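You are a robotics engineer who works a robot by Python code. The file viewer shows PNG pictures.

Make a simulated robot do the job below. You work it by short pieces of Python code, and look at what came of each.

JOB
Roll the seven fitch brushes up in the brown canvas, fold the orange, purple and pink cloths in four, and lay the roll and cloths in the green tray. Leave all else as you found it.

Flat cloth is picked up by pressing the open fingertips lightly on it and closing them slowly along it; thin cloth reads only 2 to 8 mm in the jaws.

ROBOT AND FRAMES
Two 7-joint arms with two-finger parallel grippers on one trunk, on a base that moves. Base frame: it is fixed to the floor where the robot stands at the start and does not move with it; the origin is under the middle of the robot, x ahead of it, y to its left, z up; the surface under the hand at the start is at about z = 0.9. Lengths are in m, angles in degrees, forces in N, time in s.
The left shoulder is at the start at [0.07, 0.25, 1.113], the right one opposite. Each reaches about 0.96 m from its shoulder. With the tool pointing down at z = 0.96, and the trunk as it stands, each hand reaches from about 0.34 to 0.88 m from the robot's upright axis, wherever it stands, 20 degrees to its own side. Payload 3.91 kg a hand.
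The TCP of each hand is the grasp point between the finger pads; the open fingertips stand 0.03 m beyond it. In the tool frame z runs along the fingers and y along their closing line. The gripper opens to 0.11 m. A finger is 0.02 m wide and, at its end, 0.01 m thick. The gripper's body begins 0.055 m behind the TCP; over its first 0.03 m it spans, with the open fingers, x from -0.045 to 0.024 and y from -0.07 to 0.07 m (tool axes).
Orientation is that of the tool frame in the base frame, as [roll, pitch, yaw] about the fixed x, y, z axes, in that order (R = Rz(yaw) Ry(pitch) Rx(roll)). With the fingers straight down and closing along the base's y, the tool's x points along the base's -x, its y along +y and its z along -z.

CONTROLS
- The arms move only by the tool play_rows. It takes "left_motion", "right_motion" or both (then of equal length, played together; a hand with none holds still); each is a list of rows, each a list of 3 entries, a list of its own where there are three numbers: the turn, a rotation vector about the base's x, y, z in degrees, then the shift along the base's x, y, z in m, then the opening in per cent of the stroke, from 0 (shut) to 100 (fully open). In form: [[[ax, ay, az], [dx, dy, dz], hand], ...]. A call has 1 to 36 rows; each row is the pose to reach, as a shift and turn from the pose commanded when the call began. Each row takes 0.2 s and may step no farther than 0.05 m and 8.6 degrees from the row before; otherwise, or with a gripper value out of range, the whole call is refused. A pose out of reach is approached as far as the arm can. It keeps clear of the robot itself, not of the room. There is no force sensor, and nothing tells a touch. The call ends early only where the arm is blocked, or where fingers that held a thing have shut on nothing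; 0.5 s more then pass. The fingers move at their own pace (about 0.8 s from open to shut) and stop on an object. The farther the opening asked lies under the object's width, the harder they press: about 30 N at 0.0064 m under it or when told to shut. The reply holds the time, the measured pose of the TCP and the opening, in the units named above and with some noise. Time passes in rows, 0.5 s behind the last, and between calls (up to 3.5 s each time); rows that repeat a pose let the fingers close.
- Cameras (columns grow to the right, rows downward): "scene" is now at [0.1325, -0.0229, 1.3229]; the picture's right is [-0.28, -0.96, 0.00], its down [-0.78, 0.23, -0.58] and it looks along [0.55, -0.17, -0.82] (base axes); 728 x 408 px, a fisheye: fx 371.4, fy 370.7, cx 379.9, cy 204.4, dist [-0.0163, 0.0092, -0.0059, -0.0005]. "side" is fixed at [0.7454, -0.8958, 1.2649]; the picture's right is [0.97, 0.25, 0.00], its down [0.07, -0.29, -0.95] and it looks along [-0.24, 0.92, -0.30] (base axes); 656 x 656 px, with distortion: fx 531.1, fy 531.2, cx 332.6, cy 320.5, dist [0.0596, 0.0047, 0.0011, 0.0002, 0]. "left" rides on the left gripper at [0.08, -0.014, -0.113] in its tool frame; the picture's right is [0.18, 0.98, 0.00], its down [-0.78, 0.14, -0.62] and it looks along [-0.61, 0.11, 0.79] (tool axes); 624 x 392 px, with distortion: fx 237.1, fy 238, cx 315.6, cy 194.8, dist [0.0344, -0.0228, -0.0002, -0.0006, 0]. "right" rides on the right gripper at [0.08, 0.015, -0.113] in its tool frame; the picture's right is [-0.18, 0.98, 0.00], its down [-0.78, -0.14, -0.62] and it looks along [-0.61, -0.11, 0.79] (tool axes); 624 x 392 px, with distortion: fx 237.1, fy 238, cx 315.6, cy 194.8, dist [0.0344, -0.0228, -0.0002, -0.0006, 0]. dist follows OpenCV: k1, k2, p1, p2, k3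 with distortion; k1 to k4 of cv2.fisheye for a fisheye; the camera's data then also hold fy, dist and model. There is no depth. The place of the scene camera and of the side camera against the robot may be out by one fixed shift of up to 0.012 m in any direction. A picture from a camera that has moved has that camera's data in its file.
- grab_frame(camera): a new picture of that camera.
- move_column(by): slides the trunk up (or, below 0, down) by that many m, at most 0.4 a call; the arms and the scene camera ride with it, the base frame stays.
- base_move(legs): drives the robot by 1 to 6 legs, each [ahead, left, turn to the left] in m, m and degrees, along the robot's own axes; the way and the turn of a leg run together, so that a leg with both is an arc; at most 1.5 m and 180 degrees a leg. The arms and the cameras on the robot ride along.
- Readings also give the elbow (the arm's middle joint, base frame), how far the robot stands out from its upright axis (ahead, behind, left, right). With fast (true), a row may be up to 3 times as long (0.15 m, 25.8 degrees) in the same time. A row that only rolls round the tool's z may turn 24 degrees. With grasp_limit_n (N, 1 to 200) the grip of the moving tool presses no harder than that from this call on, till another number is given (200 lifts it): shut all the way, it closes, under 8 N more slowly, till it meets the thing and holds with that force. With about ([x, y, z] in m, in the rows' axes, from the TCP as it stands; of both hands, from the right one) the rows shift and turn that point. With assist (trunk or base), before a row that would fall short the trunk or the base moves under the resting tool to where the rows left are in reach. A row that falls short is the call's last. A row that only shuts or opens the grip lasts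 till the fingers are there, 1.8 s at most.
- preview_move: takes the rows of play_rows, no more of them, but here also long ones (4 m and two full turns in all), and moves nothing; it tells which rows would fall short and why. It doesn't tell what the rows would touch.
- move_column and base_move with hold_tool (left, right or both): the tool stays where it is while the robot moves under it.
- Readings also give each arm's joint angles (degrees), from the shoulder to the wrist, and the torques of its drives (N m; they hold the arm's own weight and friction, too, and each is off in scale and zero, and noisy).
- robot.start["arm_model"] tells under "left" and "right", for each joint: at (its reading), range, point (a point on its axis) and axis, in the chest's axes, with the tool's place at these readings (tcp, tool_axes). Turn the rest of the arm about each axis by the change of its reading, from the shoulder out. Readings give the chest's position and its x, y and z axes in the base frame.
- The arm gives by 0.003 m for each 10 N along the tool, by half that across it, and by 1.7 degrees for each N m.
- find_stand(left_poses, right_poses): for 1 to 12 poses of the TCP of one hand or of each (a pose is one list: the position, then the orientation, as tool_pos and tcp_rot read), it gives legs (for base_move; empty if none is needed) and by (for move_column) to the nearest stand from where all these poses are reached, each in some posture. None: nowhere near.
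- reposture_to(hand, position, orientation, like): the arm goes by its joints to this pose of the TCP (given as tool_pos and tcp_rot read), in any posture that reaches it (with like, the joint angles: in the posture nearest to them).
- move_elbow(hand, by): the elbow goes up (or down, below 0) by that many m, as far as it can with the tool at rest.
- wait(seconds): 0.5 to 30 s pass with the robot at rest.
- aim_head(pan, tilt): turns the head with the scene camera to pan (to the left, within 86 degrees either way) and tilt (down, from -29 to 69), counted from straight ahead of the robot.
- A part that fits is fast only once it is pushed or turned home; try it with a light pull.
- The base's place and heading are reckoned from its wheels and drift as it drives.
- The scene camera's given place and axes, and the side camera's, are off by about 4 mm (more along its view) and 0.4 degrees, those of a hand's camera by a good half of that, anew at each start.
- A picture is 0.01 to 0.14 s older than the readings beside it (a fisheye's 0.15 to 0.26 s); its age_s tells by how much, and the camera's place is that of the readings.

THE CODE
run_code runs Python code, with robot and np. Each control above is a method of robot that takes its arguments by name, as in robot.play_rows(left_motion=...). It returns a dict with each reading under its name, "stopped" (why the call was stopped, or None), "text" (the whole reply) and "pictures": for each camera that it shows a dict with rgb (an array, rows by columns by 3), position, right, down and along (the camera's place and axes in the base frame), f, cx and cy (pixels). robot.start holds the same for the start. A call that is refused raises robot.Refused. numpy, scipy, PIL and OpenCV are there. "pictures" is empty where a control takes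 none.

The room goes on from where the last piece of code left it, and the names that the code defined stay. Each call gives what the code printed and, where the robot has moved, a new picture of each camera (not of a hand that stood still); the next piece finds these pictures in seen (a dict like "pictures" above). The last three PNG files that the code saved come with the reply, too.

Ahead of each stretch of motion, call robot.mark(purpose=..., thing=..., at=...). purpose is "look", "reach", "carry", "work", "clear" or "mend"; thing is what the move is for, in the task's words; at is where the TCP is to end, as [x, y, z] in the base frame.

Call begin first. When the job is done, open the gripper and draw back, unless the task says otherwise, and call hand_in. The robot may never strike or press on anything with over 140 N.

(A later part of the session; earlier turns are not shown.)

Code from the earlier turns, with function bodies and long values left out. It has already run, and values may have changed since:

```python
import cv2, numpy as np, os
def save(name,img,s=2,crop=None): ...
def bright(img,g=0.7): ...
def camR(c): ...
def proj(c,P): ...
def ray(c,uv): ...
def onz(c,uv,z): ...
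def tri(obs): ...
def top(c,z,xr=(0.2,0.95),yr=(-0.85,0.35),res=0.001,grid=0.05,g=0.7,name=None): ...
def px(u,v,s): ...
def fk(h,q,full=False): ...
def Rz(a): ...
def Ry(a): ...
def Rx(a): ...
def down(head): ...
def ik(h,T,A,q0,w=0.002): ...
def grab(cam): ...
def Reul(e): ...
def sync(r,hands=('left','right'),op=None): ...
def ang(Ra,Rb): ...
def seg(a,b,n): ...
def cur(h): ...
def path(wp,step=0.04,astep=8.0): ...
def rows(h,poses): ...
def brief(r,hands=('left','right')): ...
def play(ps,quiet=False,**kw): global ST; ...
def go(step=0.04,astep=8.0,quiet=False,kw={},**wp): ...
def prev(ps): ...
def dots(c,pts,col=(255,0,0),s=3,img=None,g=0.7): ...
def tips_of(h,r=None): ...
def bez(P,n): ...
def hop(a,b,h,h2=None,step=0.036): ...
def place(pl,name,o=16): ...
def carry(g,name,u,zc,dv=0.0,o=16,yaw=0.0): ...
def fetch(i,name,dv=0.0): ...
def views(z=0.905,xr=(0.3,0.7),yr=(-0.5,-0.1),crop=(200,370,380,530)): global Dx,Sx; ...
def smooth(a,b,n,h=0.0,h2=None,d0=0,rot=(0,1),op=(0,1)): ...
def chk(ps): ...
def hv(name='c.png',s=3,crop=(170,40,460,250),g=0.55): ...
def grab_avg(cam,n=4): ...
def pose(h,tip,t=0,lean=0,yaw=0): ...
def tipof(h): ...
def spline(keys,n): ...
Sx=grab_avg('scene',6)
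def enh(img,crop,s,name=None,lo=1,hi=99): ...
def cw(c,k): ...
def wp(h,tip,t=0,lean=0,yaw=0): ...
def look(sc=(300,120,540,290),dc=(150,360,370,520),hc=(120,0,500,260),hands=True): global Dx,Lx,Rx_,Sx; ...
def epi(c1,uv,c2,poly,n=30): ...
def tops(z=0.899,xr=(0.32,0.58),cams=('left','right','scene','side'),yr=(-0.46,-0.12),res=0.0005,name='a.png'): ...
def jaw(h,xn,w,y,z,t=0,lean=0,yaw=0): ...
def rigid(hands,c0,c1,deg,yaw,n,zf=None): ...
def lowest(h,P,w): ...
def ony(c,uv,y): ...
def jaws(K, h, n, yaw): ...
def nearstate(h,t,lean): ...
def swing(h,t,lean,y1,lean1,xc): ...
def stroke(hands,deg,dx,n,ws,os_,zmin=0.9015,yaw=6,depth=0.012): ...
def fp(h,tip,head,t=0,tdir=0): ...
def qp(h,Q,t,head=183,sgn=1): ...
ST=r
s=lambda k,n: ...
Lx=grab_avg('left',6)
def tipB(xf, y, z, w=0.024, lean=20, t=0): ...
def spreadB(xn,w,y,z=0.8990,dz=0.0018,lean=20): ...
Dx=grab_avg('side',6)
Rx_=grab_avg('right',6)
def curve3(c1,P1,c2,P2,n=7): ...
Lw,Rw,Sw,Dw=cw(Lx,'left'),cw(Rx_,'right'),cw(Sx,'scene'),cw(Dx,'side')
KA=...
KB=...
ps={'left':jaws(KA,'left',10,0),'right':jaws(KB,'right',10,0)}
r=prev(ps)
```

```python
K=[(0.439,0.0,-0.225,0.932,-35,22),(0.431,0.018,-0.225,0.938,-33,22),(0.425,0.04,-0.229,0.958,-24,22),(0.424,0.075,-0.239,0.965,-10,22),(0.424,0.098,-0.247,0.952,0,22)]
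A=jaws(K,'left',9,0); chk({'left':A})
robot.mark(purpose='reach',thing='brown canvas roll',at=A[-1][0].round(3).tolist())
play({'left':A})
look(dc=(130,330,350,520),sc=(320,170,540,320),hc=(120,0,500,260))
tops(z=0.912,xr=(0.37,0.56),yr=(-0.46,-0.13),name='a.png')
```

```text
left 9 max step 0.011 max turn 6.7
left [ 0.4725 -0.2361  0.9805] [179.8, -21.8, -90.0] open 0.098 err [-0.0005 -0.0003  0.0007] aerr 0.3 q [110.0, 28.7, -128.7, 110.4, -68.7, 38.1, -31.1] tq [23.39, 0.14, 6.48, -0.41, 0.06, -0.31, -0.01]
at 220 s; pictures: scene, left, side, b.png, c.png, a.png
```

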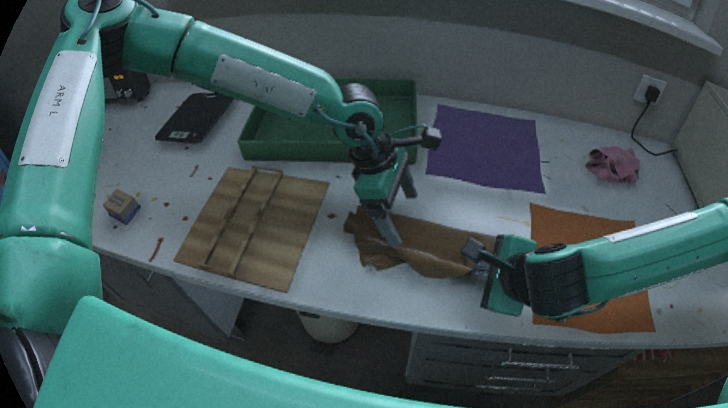

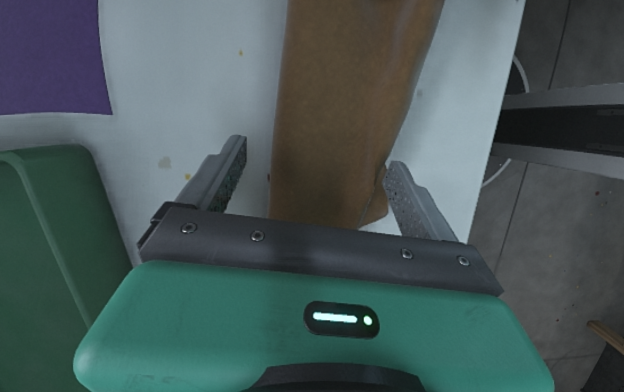

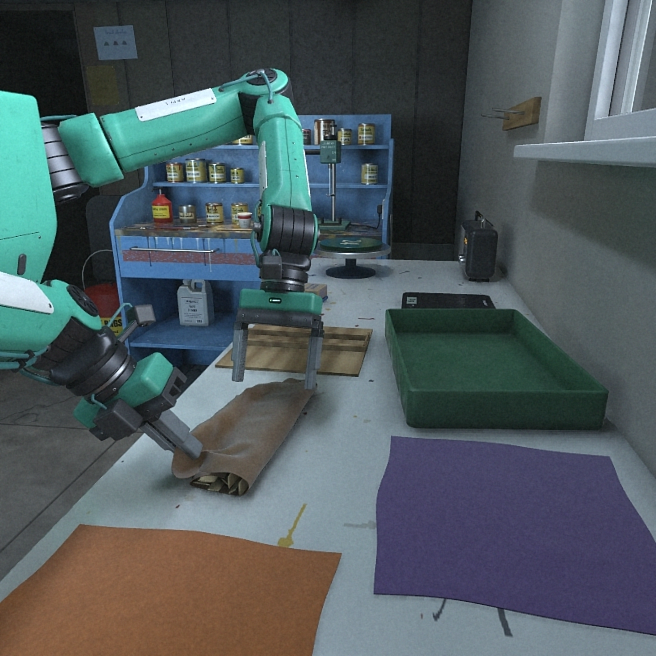

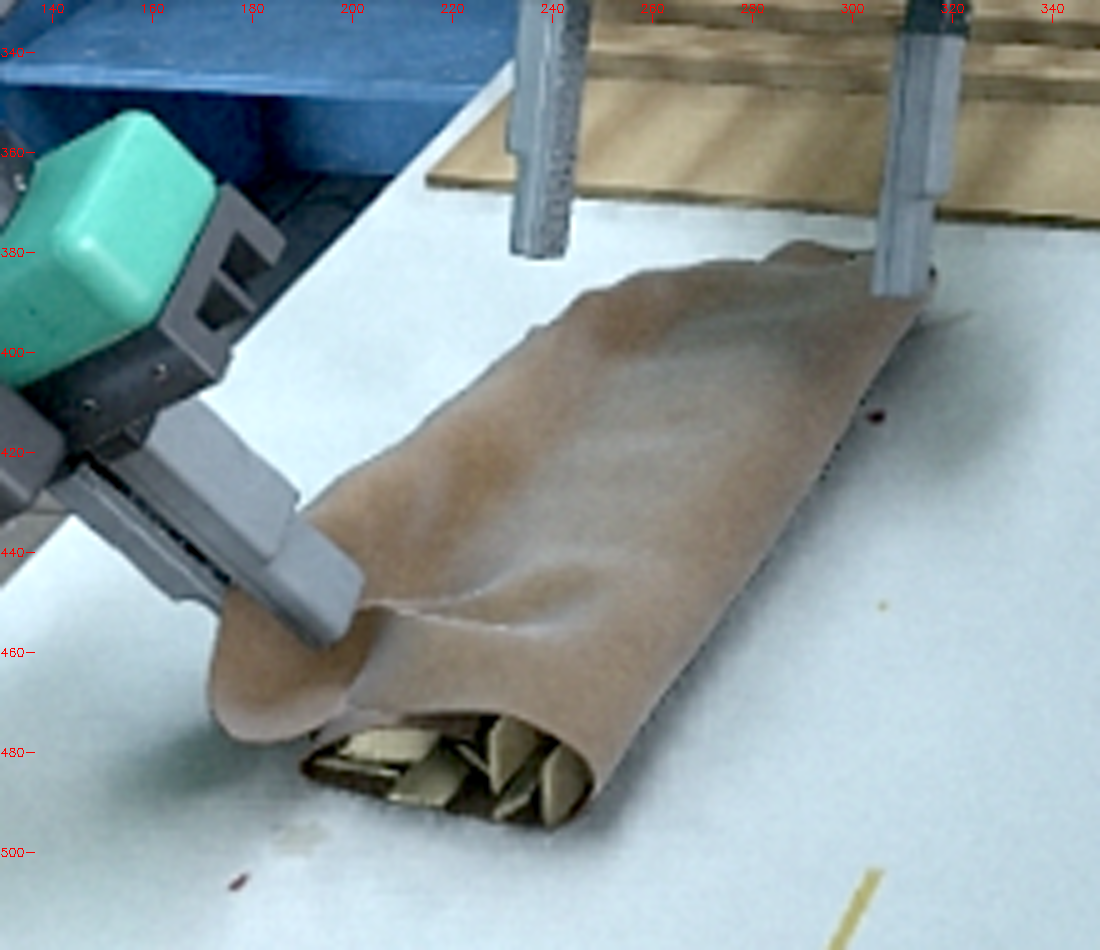

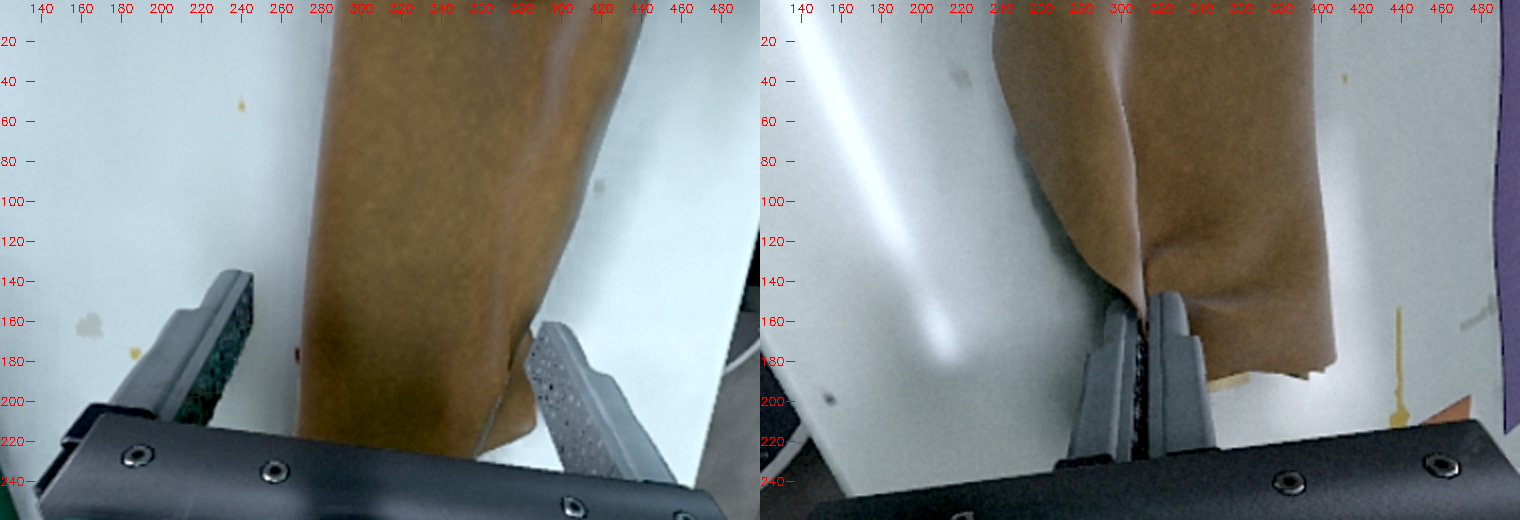

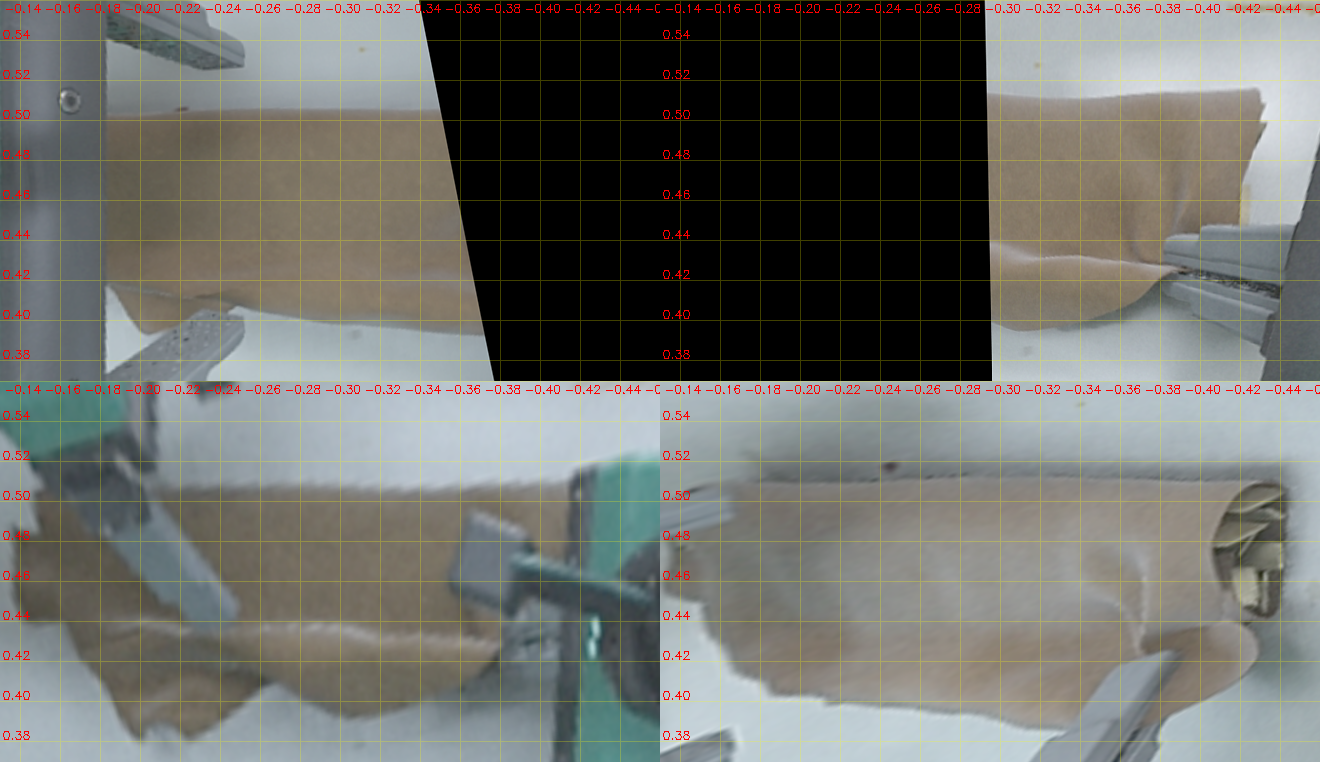

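```python
K=[(0.424,0.098,-0.247,0.952,0,22),(0.429,0.092,-0.254,0.926,0,22),(0.434,0.085,-0.256,0.9075,0,22),(0.446,0.066,-0.256,0.9052,0,22),(0.460,0.046,-0.256,0.9052,0,22),(0.471,0.028,-0.256,0.9052,0,22)]
A=jaws(K,'left',13,0); A+=[A[-1]]*3
robot.mark(purpose='reach',thing='brown canvas roll',at=A[-1][0].round(3).tolist())
try: play({'left':A},grasp_limit_n=8)
except RuntimeError as e: print(e)
look(dc=(130,330,350,520),sc=(320,170,540,320),hc=(120,0,500,260))
```

```text
left [ 0.4839 -0.245   0.9356] [179.7, -22.0, -90.0] open 0.0409 err [-0.0011 -0.0002  0.0026] aerr 0.3 q [103.9, 26.6, -128.3, 106.0, -72.0, 36.4, -31.2] tq [22.46, 0.56, 5.57, -1.08, -0.05, -0.05, 0.04]
at 226 s; pictures: scene, left, side, a.png, b.png, c.png
```

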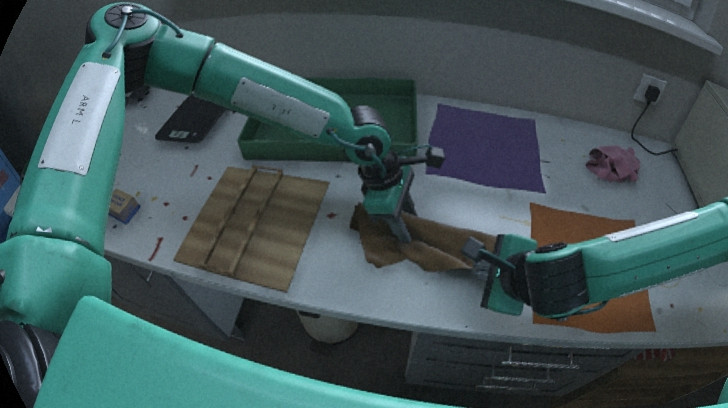

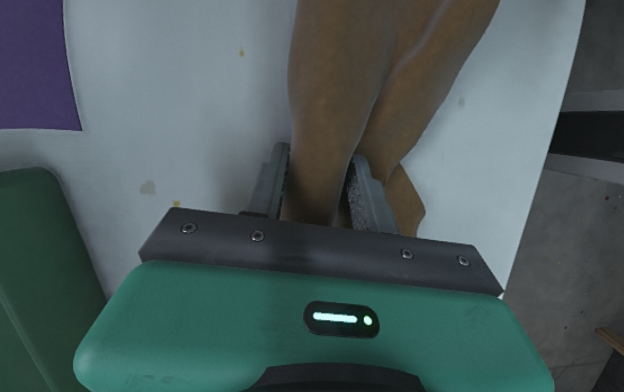

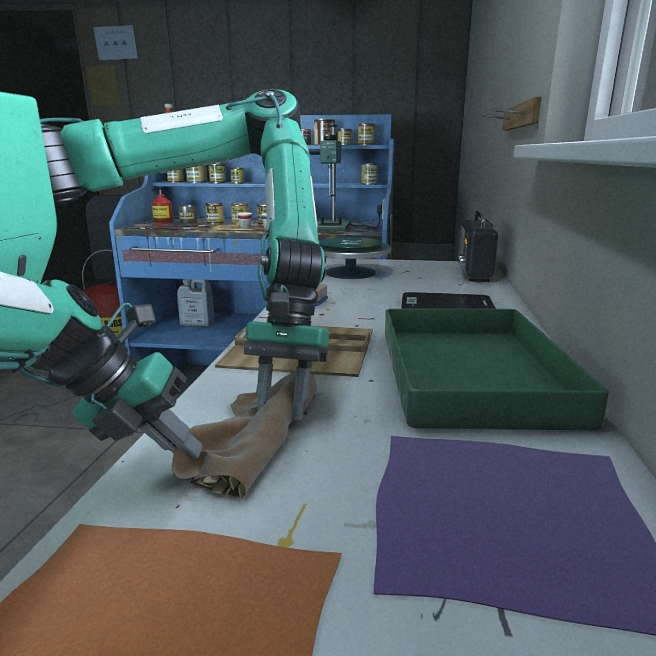

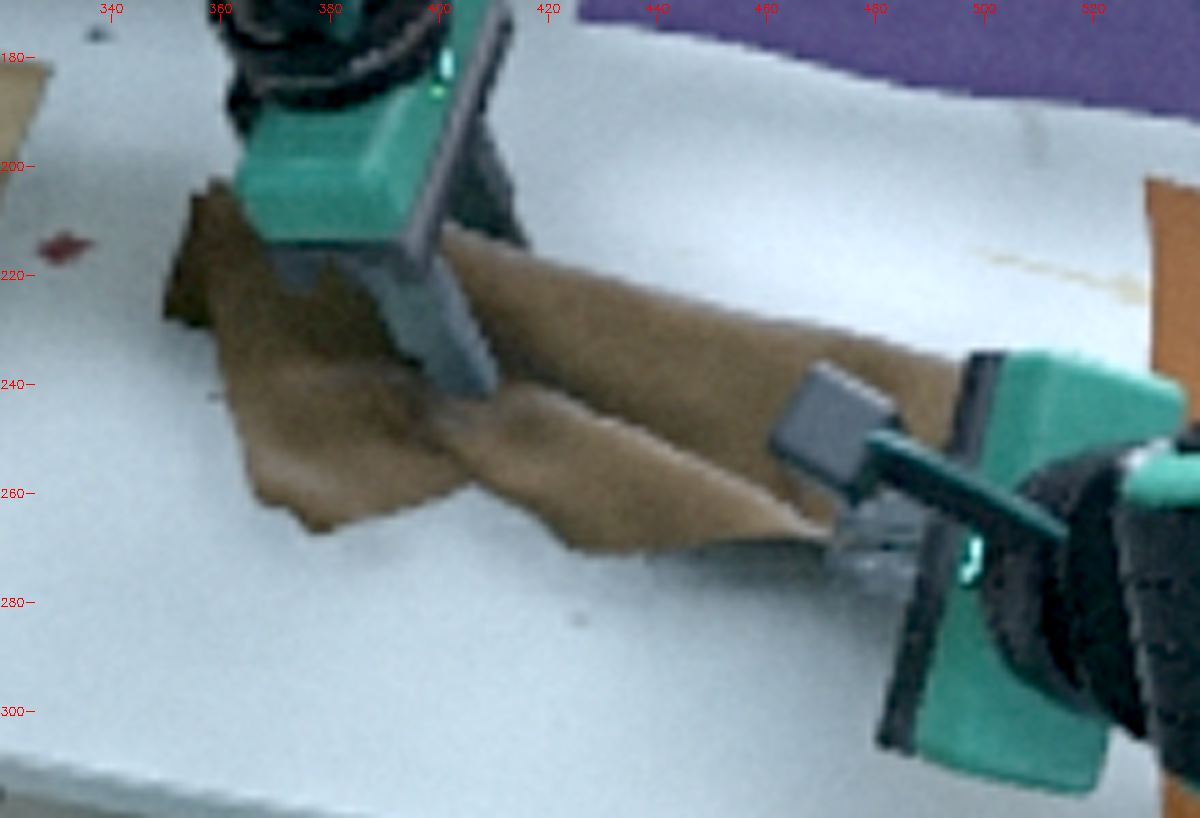

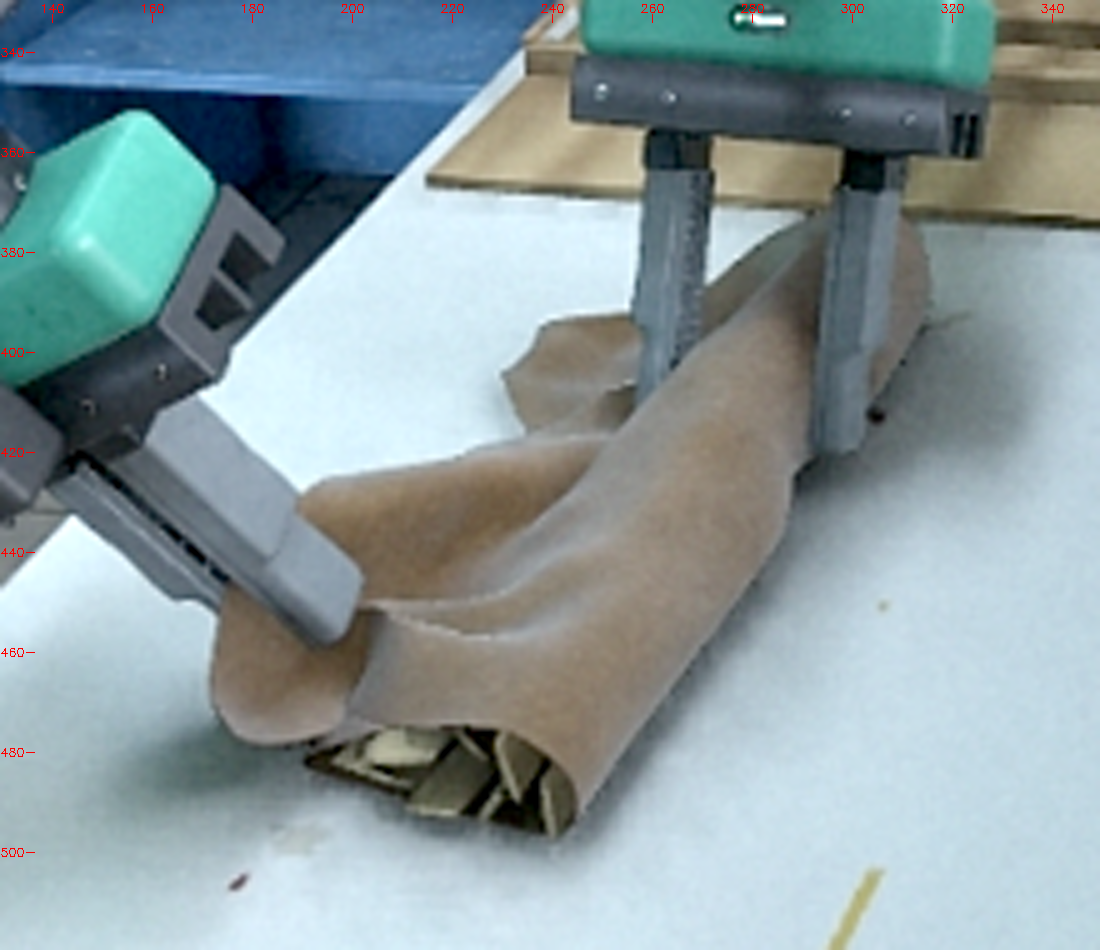

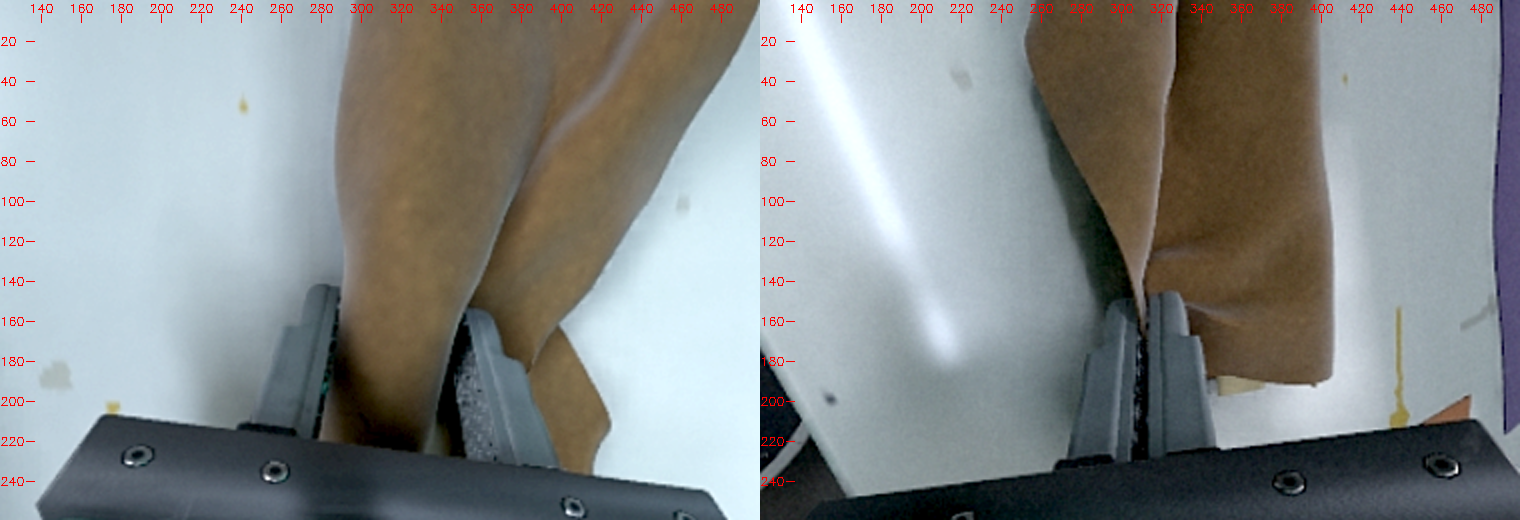

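```python
K=[(0.426,0.0,-0.388,0.918,30,20),(0.414,0.020,-0.388,0.918,30,20),(0.405,0.035,-0.386,0.942,24,20),(0.412,0.065,-0.380,0.96,11,21),(0.422,0.095,-0.374,0.952,0,21)]
B=jaws(K,'right',10,0); chk({'right':B})
robot.mark(purpose='reach',thing='brown canvas roll',at=B[-1][0].round(3).tolist())
play({'right':B},grasp_limit_n=200)
look(dc=(130,330,350,520),sc=(320,170,540,320),hc=(120,0,500,260))
tops(z=0.912,xr=(0.37,0.56),yr=(-0.46,-0.13),name='a.png')
```

```text
right 10 max step 0.015 max turn 5.8
right [ 0.4731 -0.3913  0.9831] [-179.8, -21.1, 89.8] open 0.095 err [-0.0014 -0.0005  0.0011] aerr 0.2 q [103.5, 38.0, -119.6, 116.3, -85.0, 45.6, -11.7] tq [19.68, -0.64, 8.64, 0.16, 0.15, -0.58, 0.02]
at 229 s; pictures: scene, right, side, b.png, c.png, a.png
```

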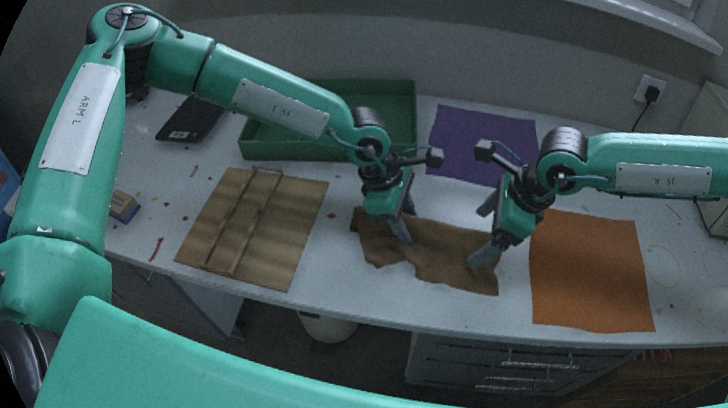

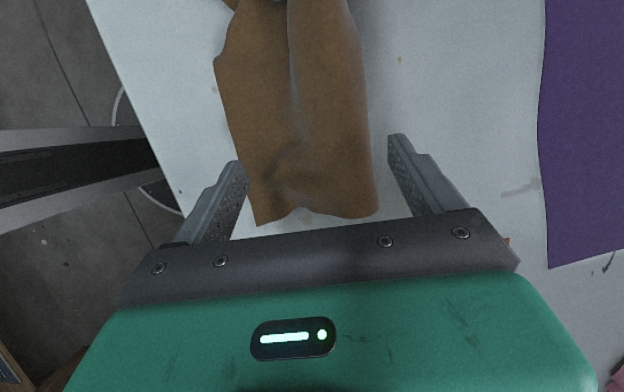

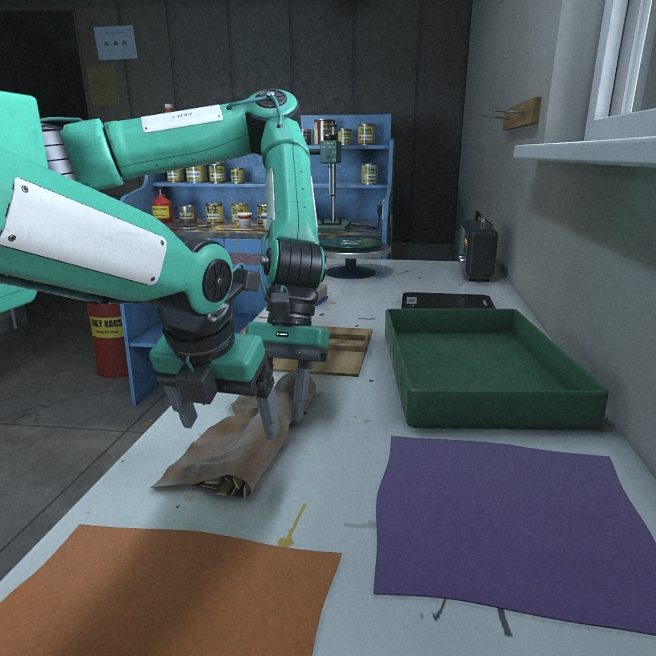

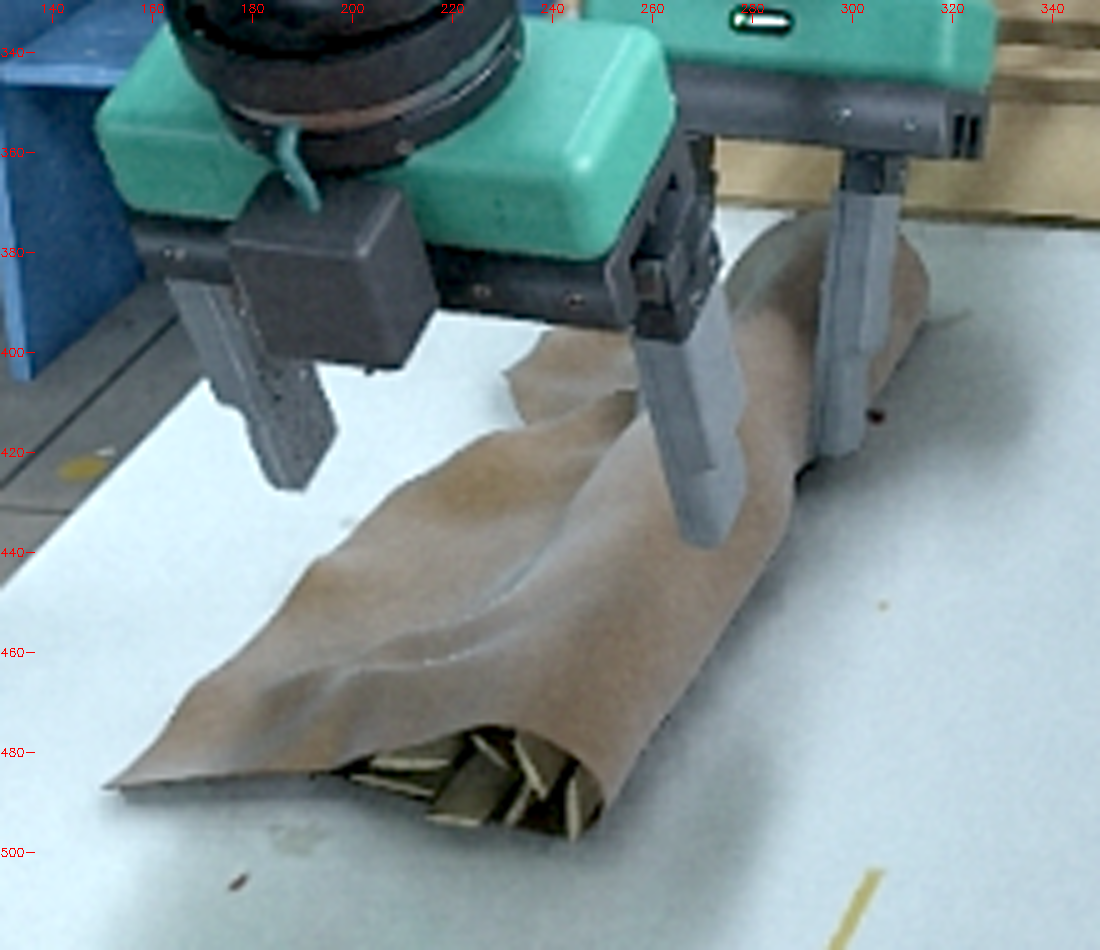

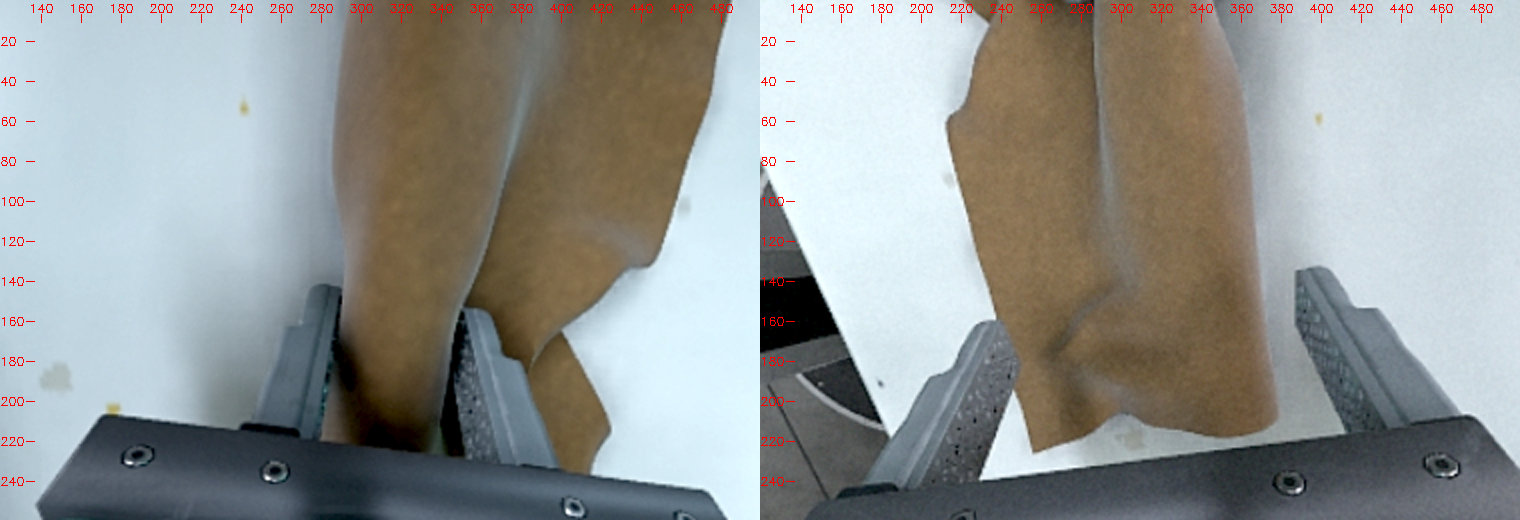

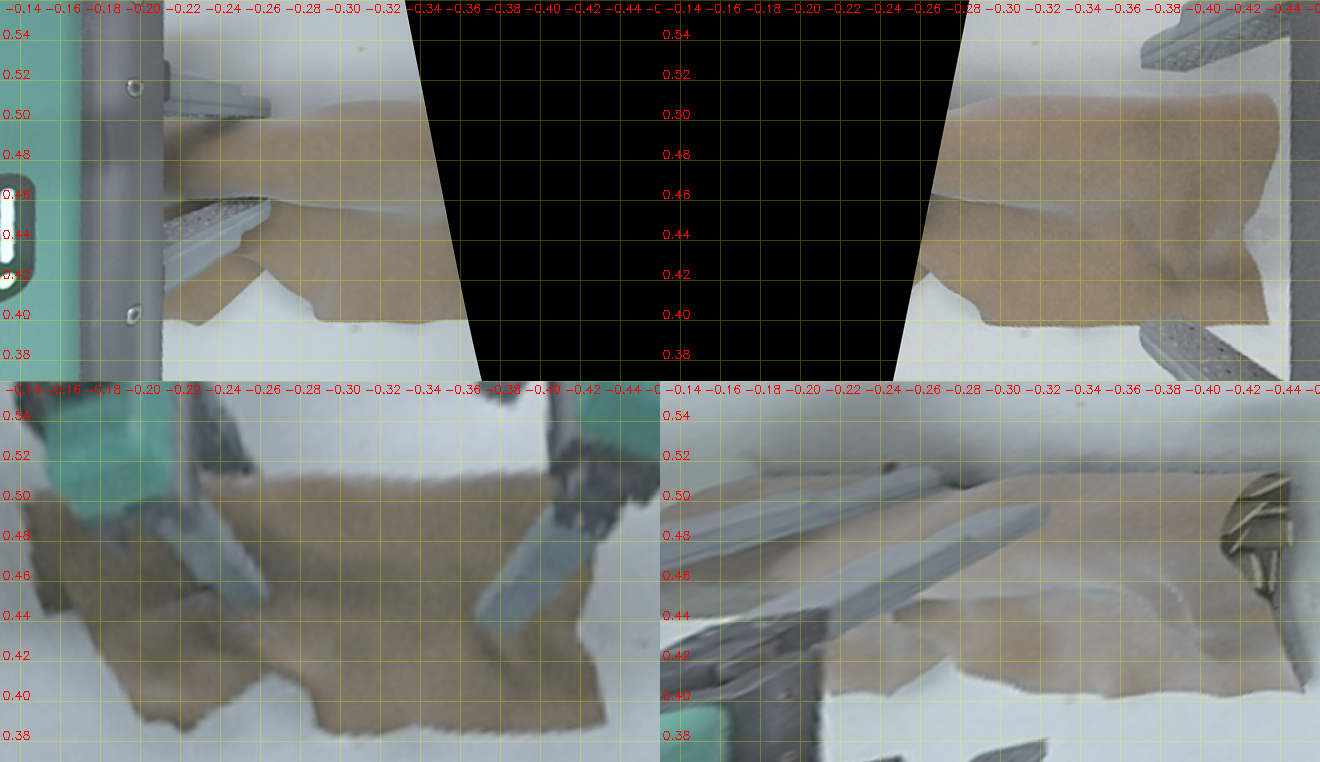

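```python
K=[(0.422,0.095,-0.374,0.952,0,21),(0.438,0.084,-0.368,0.935,0,21),(0.447,0.074,-0.364,0.917,0,21),(0.450,0.069,-0.363,0.9058,0,21),(0.460,0.050,-0.363,0.9055,0,21),(0.471,0.028,-0.363,0.9055,0,21)]
B=jaws(K,'right',12,0); B+=[B[-1]]*3
robot.mark(purpose='reach',thing='brown canvas roll',at=B[-1][0].round(3).tolist())
try: play({'right':B},grasp_limit_n=8)
except RuntimeError as e: print(e)
look(dc=(130,330,350,520),sc=(320,170,540,320),hc=(120,0,500,260)); print(ST['left_opening'],ST['right_opening'])
```

```text
right [ 0.49   -0.3803  0.9394] [-179.8, -21.2, 89.8] open 0.0347 err [ 0.     -0.0005  0.0039] aerr 0.3 q [98.6, 34.8, -120.6, 110.9, -87.4, 42.8, -12.9] tq [16.52, -0.82, 6.03, 1.19, 0.07, 0.05, -0.12]
0.0401 0.0347
at 237 s; pictures: scene, right, side, a.png, b.png, c.png
```

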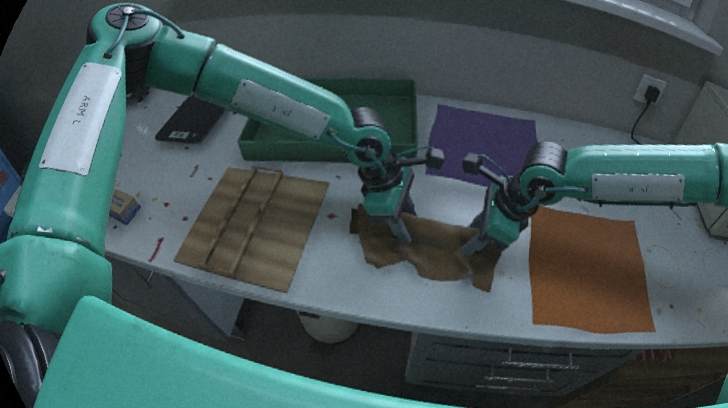

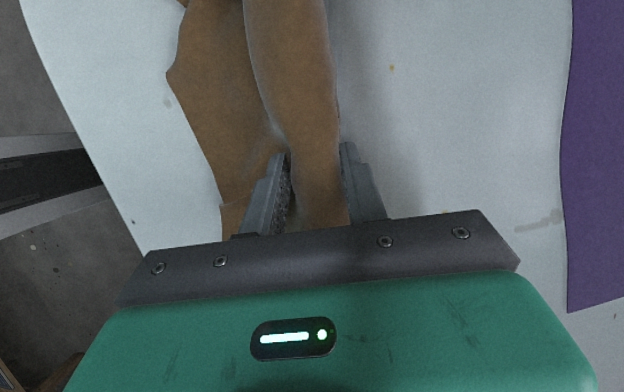

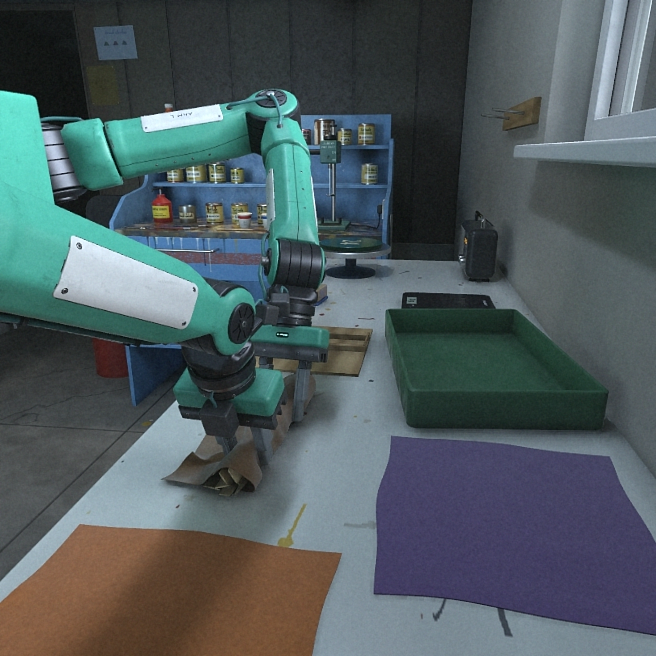

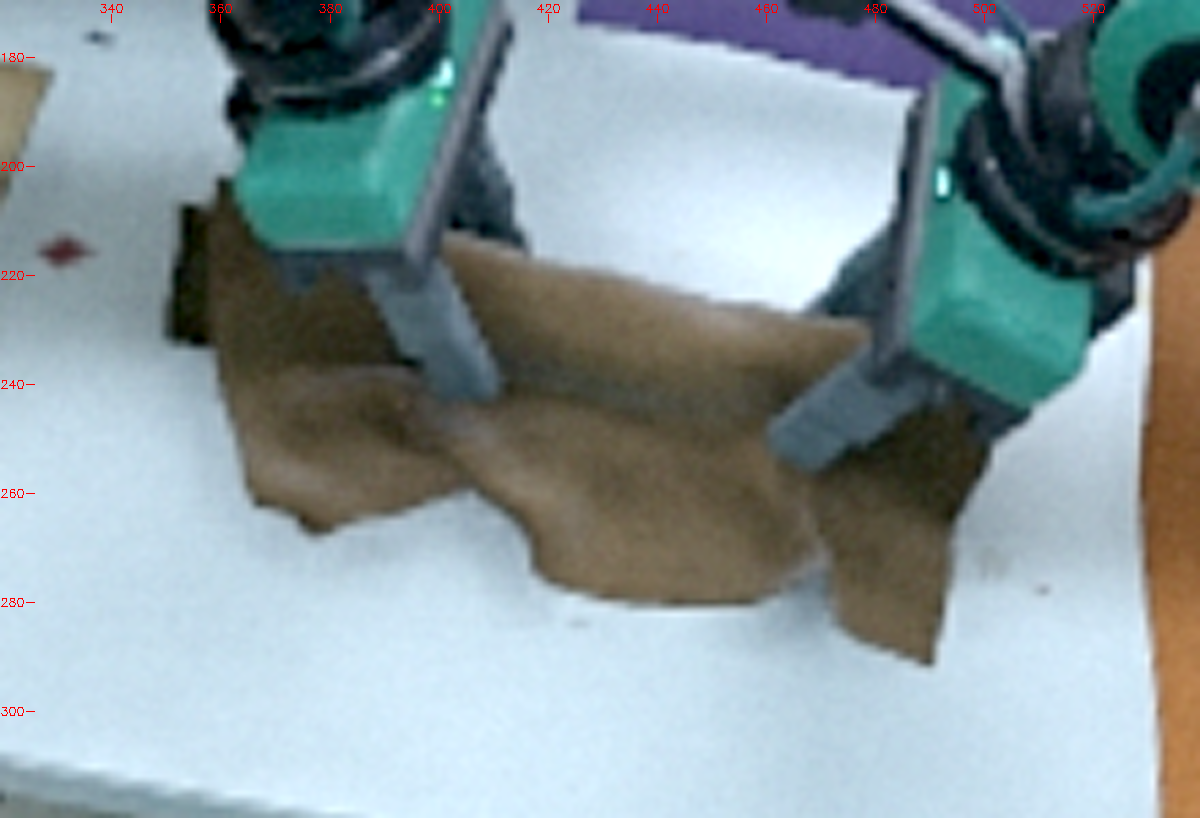

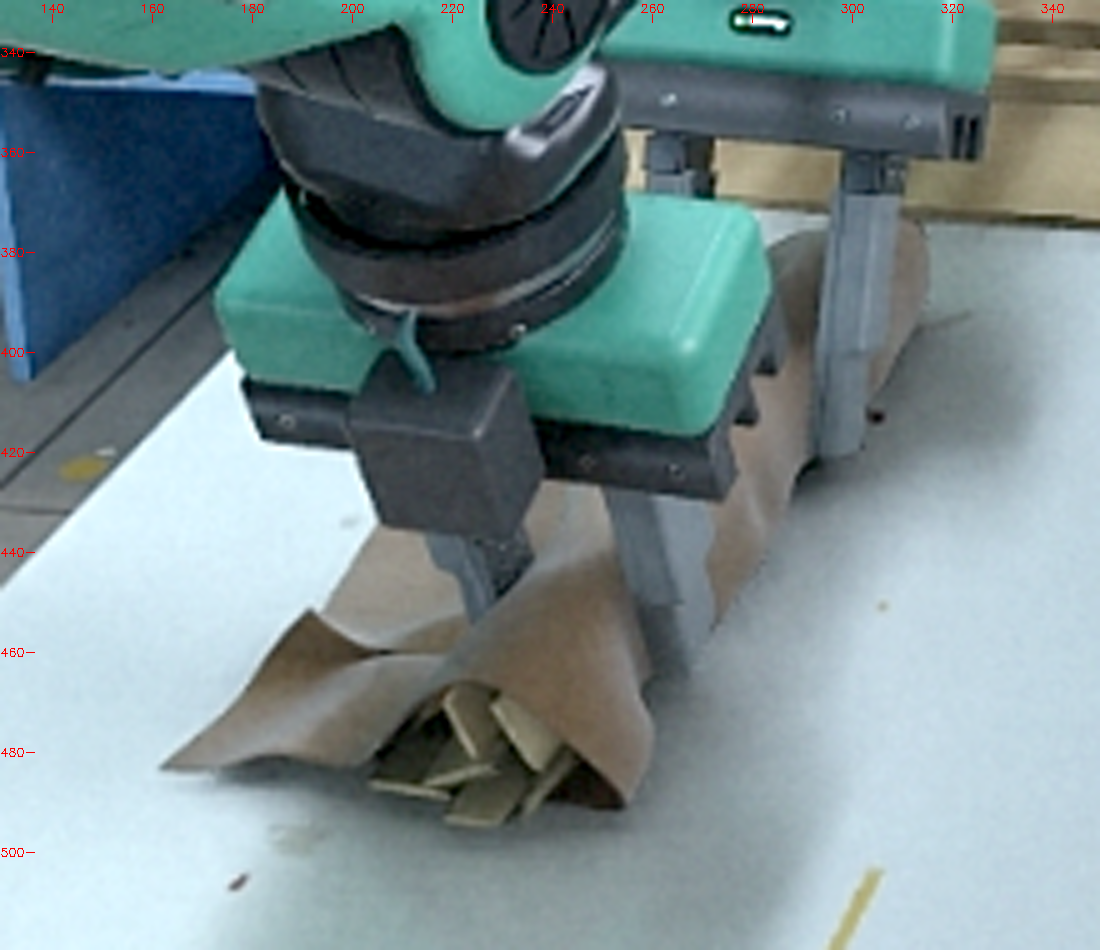

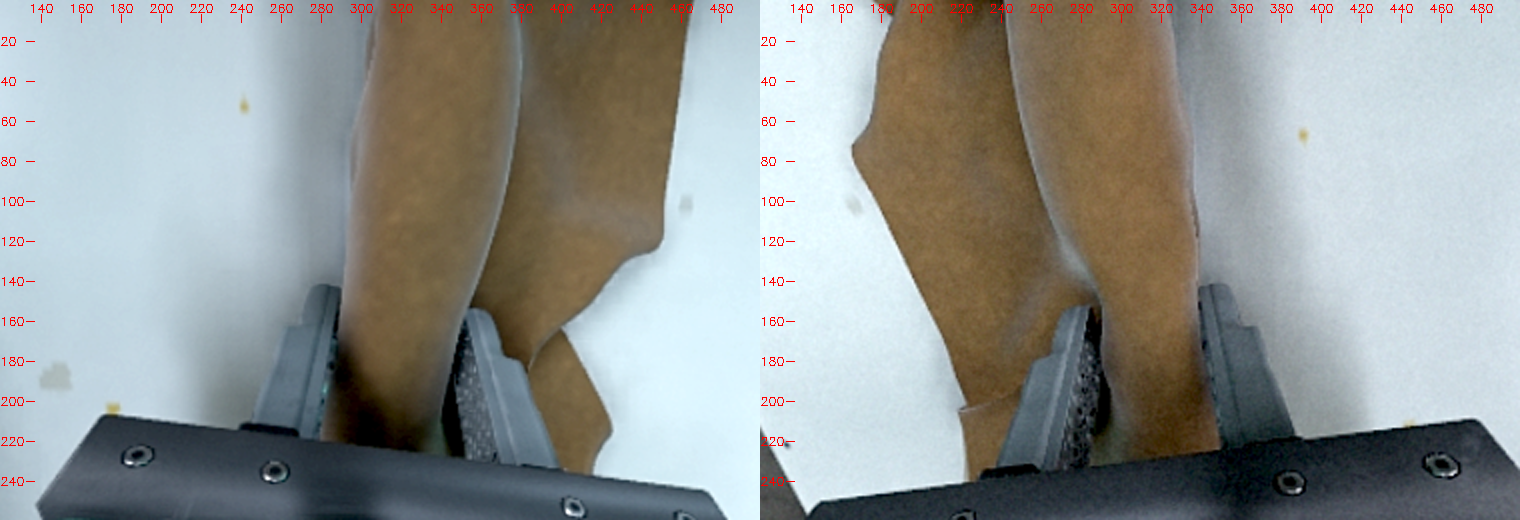

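```python
c0=np.array([0.485,-0.31,0.918])
ps=rigid(['left','right'],c0,c0+[-0.005,0,0.085],-12,0,7,zf=lambda u:(1-np.cos(np.pi*u))/2)
robot.mark(purpose='work',thing='brown canvas roll (tuck its end under)',at=ps['left'][-1][0].round(3).tolist())
try: play(ps,grasp_limit_n=10)
except RuntimeError as e: print(e)
look(dc=(130,300,350,520),sc=(320,150,540,300),hc=(120,0,500,260))
```

```text
left [ 0.4834 -0.2449  0.9764] [173.5, -21.7, -87.5] open 0.0277 err [ 0.0003 -0.0001 -0.0413] aerr 6.0 q [105.0, 28.2, -123.3, 104.7, -63.1, 45.6, -35.2] tq [24.43, -0.91, 6.61, -0.69, 0.13, -0.3, 0.02]
right [ 0.489  -0.3802  0.9781] [-173.8, -20.5, 87.8] open 0.0271 err [ 0.0008 -0.0004 -0.0421] aerr 6.2 q [100.3, 35.9, -116.4, 109.8, -76.1, 49.7, -18.6] tq [20.77, -0.29, 9.65, 0.08, 0.37, -0.41, -0.11]
STOPPED stopped in row 4 (right hand): the held thing left the tool; the commanded pose is now the measured one
time_s: 238.2
left_tool_pos: [0.4834, -0.2449, 0.9764]
left_tcp_rot: [173.5, -21.7, -87.5]
left_opening: 0.0277
left_joint angles: [105.0, 28.2, -123.3, 104.7, -63.1, 45.6, -35.2]
left_joint torques: [24.43, -0.91, 6.61, -0.69, 0.13, -0.3, 0.02]
left_elbow: [0.342, 0.1149, 1.327]
right_tool_pos: [0.489, -0.3802, 0.9781]
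right_tcp_rot: [-173.8, -20.5, 87.8]
right_opening: 0.0271
right_joint angles: [100.3, 35.9, -116.4, 109.8, -76.1, 49.7, -18.6]
right_joint torques: [20.77, -0.29, 9.65, 0.08, 0.37, -0.41, -0.11]
right_elbow: [0.405, -0.7781, 1.2952]
left joints allow a turn about the tool's z of: [140.0, -230.0]
right joints allow a turn about the tool's z of: [210.0, -150.0]
trunk travel left (down, up): [-0.679, 0.261]
robot x, y, heading: [-0.0373, -0.3451, 5.4]
stands out: [0.61, 0.29, 0.5, 0.55]
chest position: [-0.0318, -0.3466, 1.2441]
chest axes: [[0.9957, 0.0929, -0.0045], [-0.0929, 0.9957, 0.0001], [0.0045, 0.0004, 1.0]]
head pan, tilt: [11.9, 49.9]
stopped in row 4 (right hand): the held thing left the tool; the commanded pose is now the measured one
stopped: stopped in row 4 (right hand): the held thing left the tool; the commanded pose is now the measured one
at 238 s; pictures: scene, right, left, side, a.png, b.png, c.png
```

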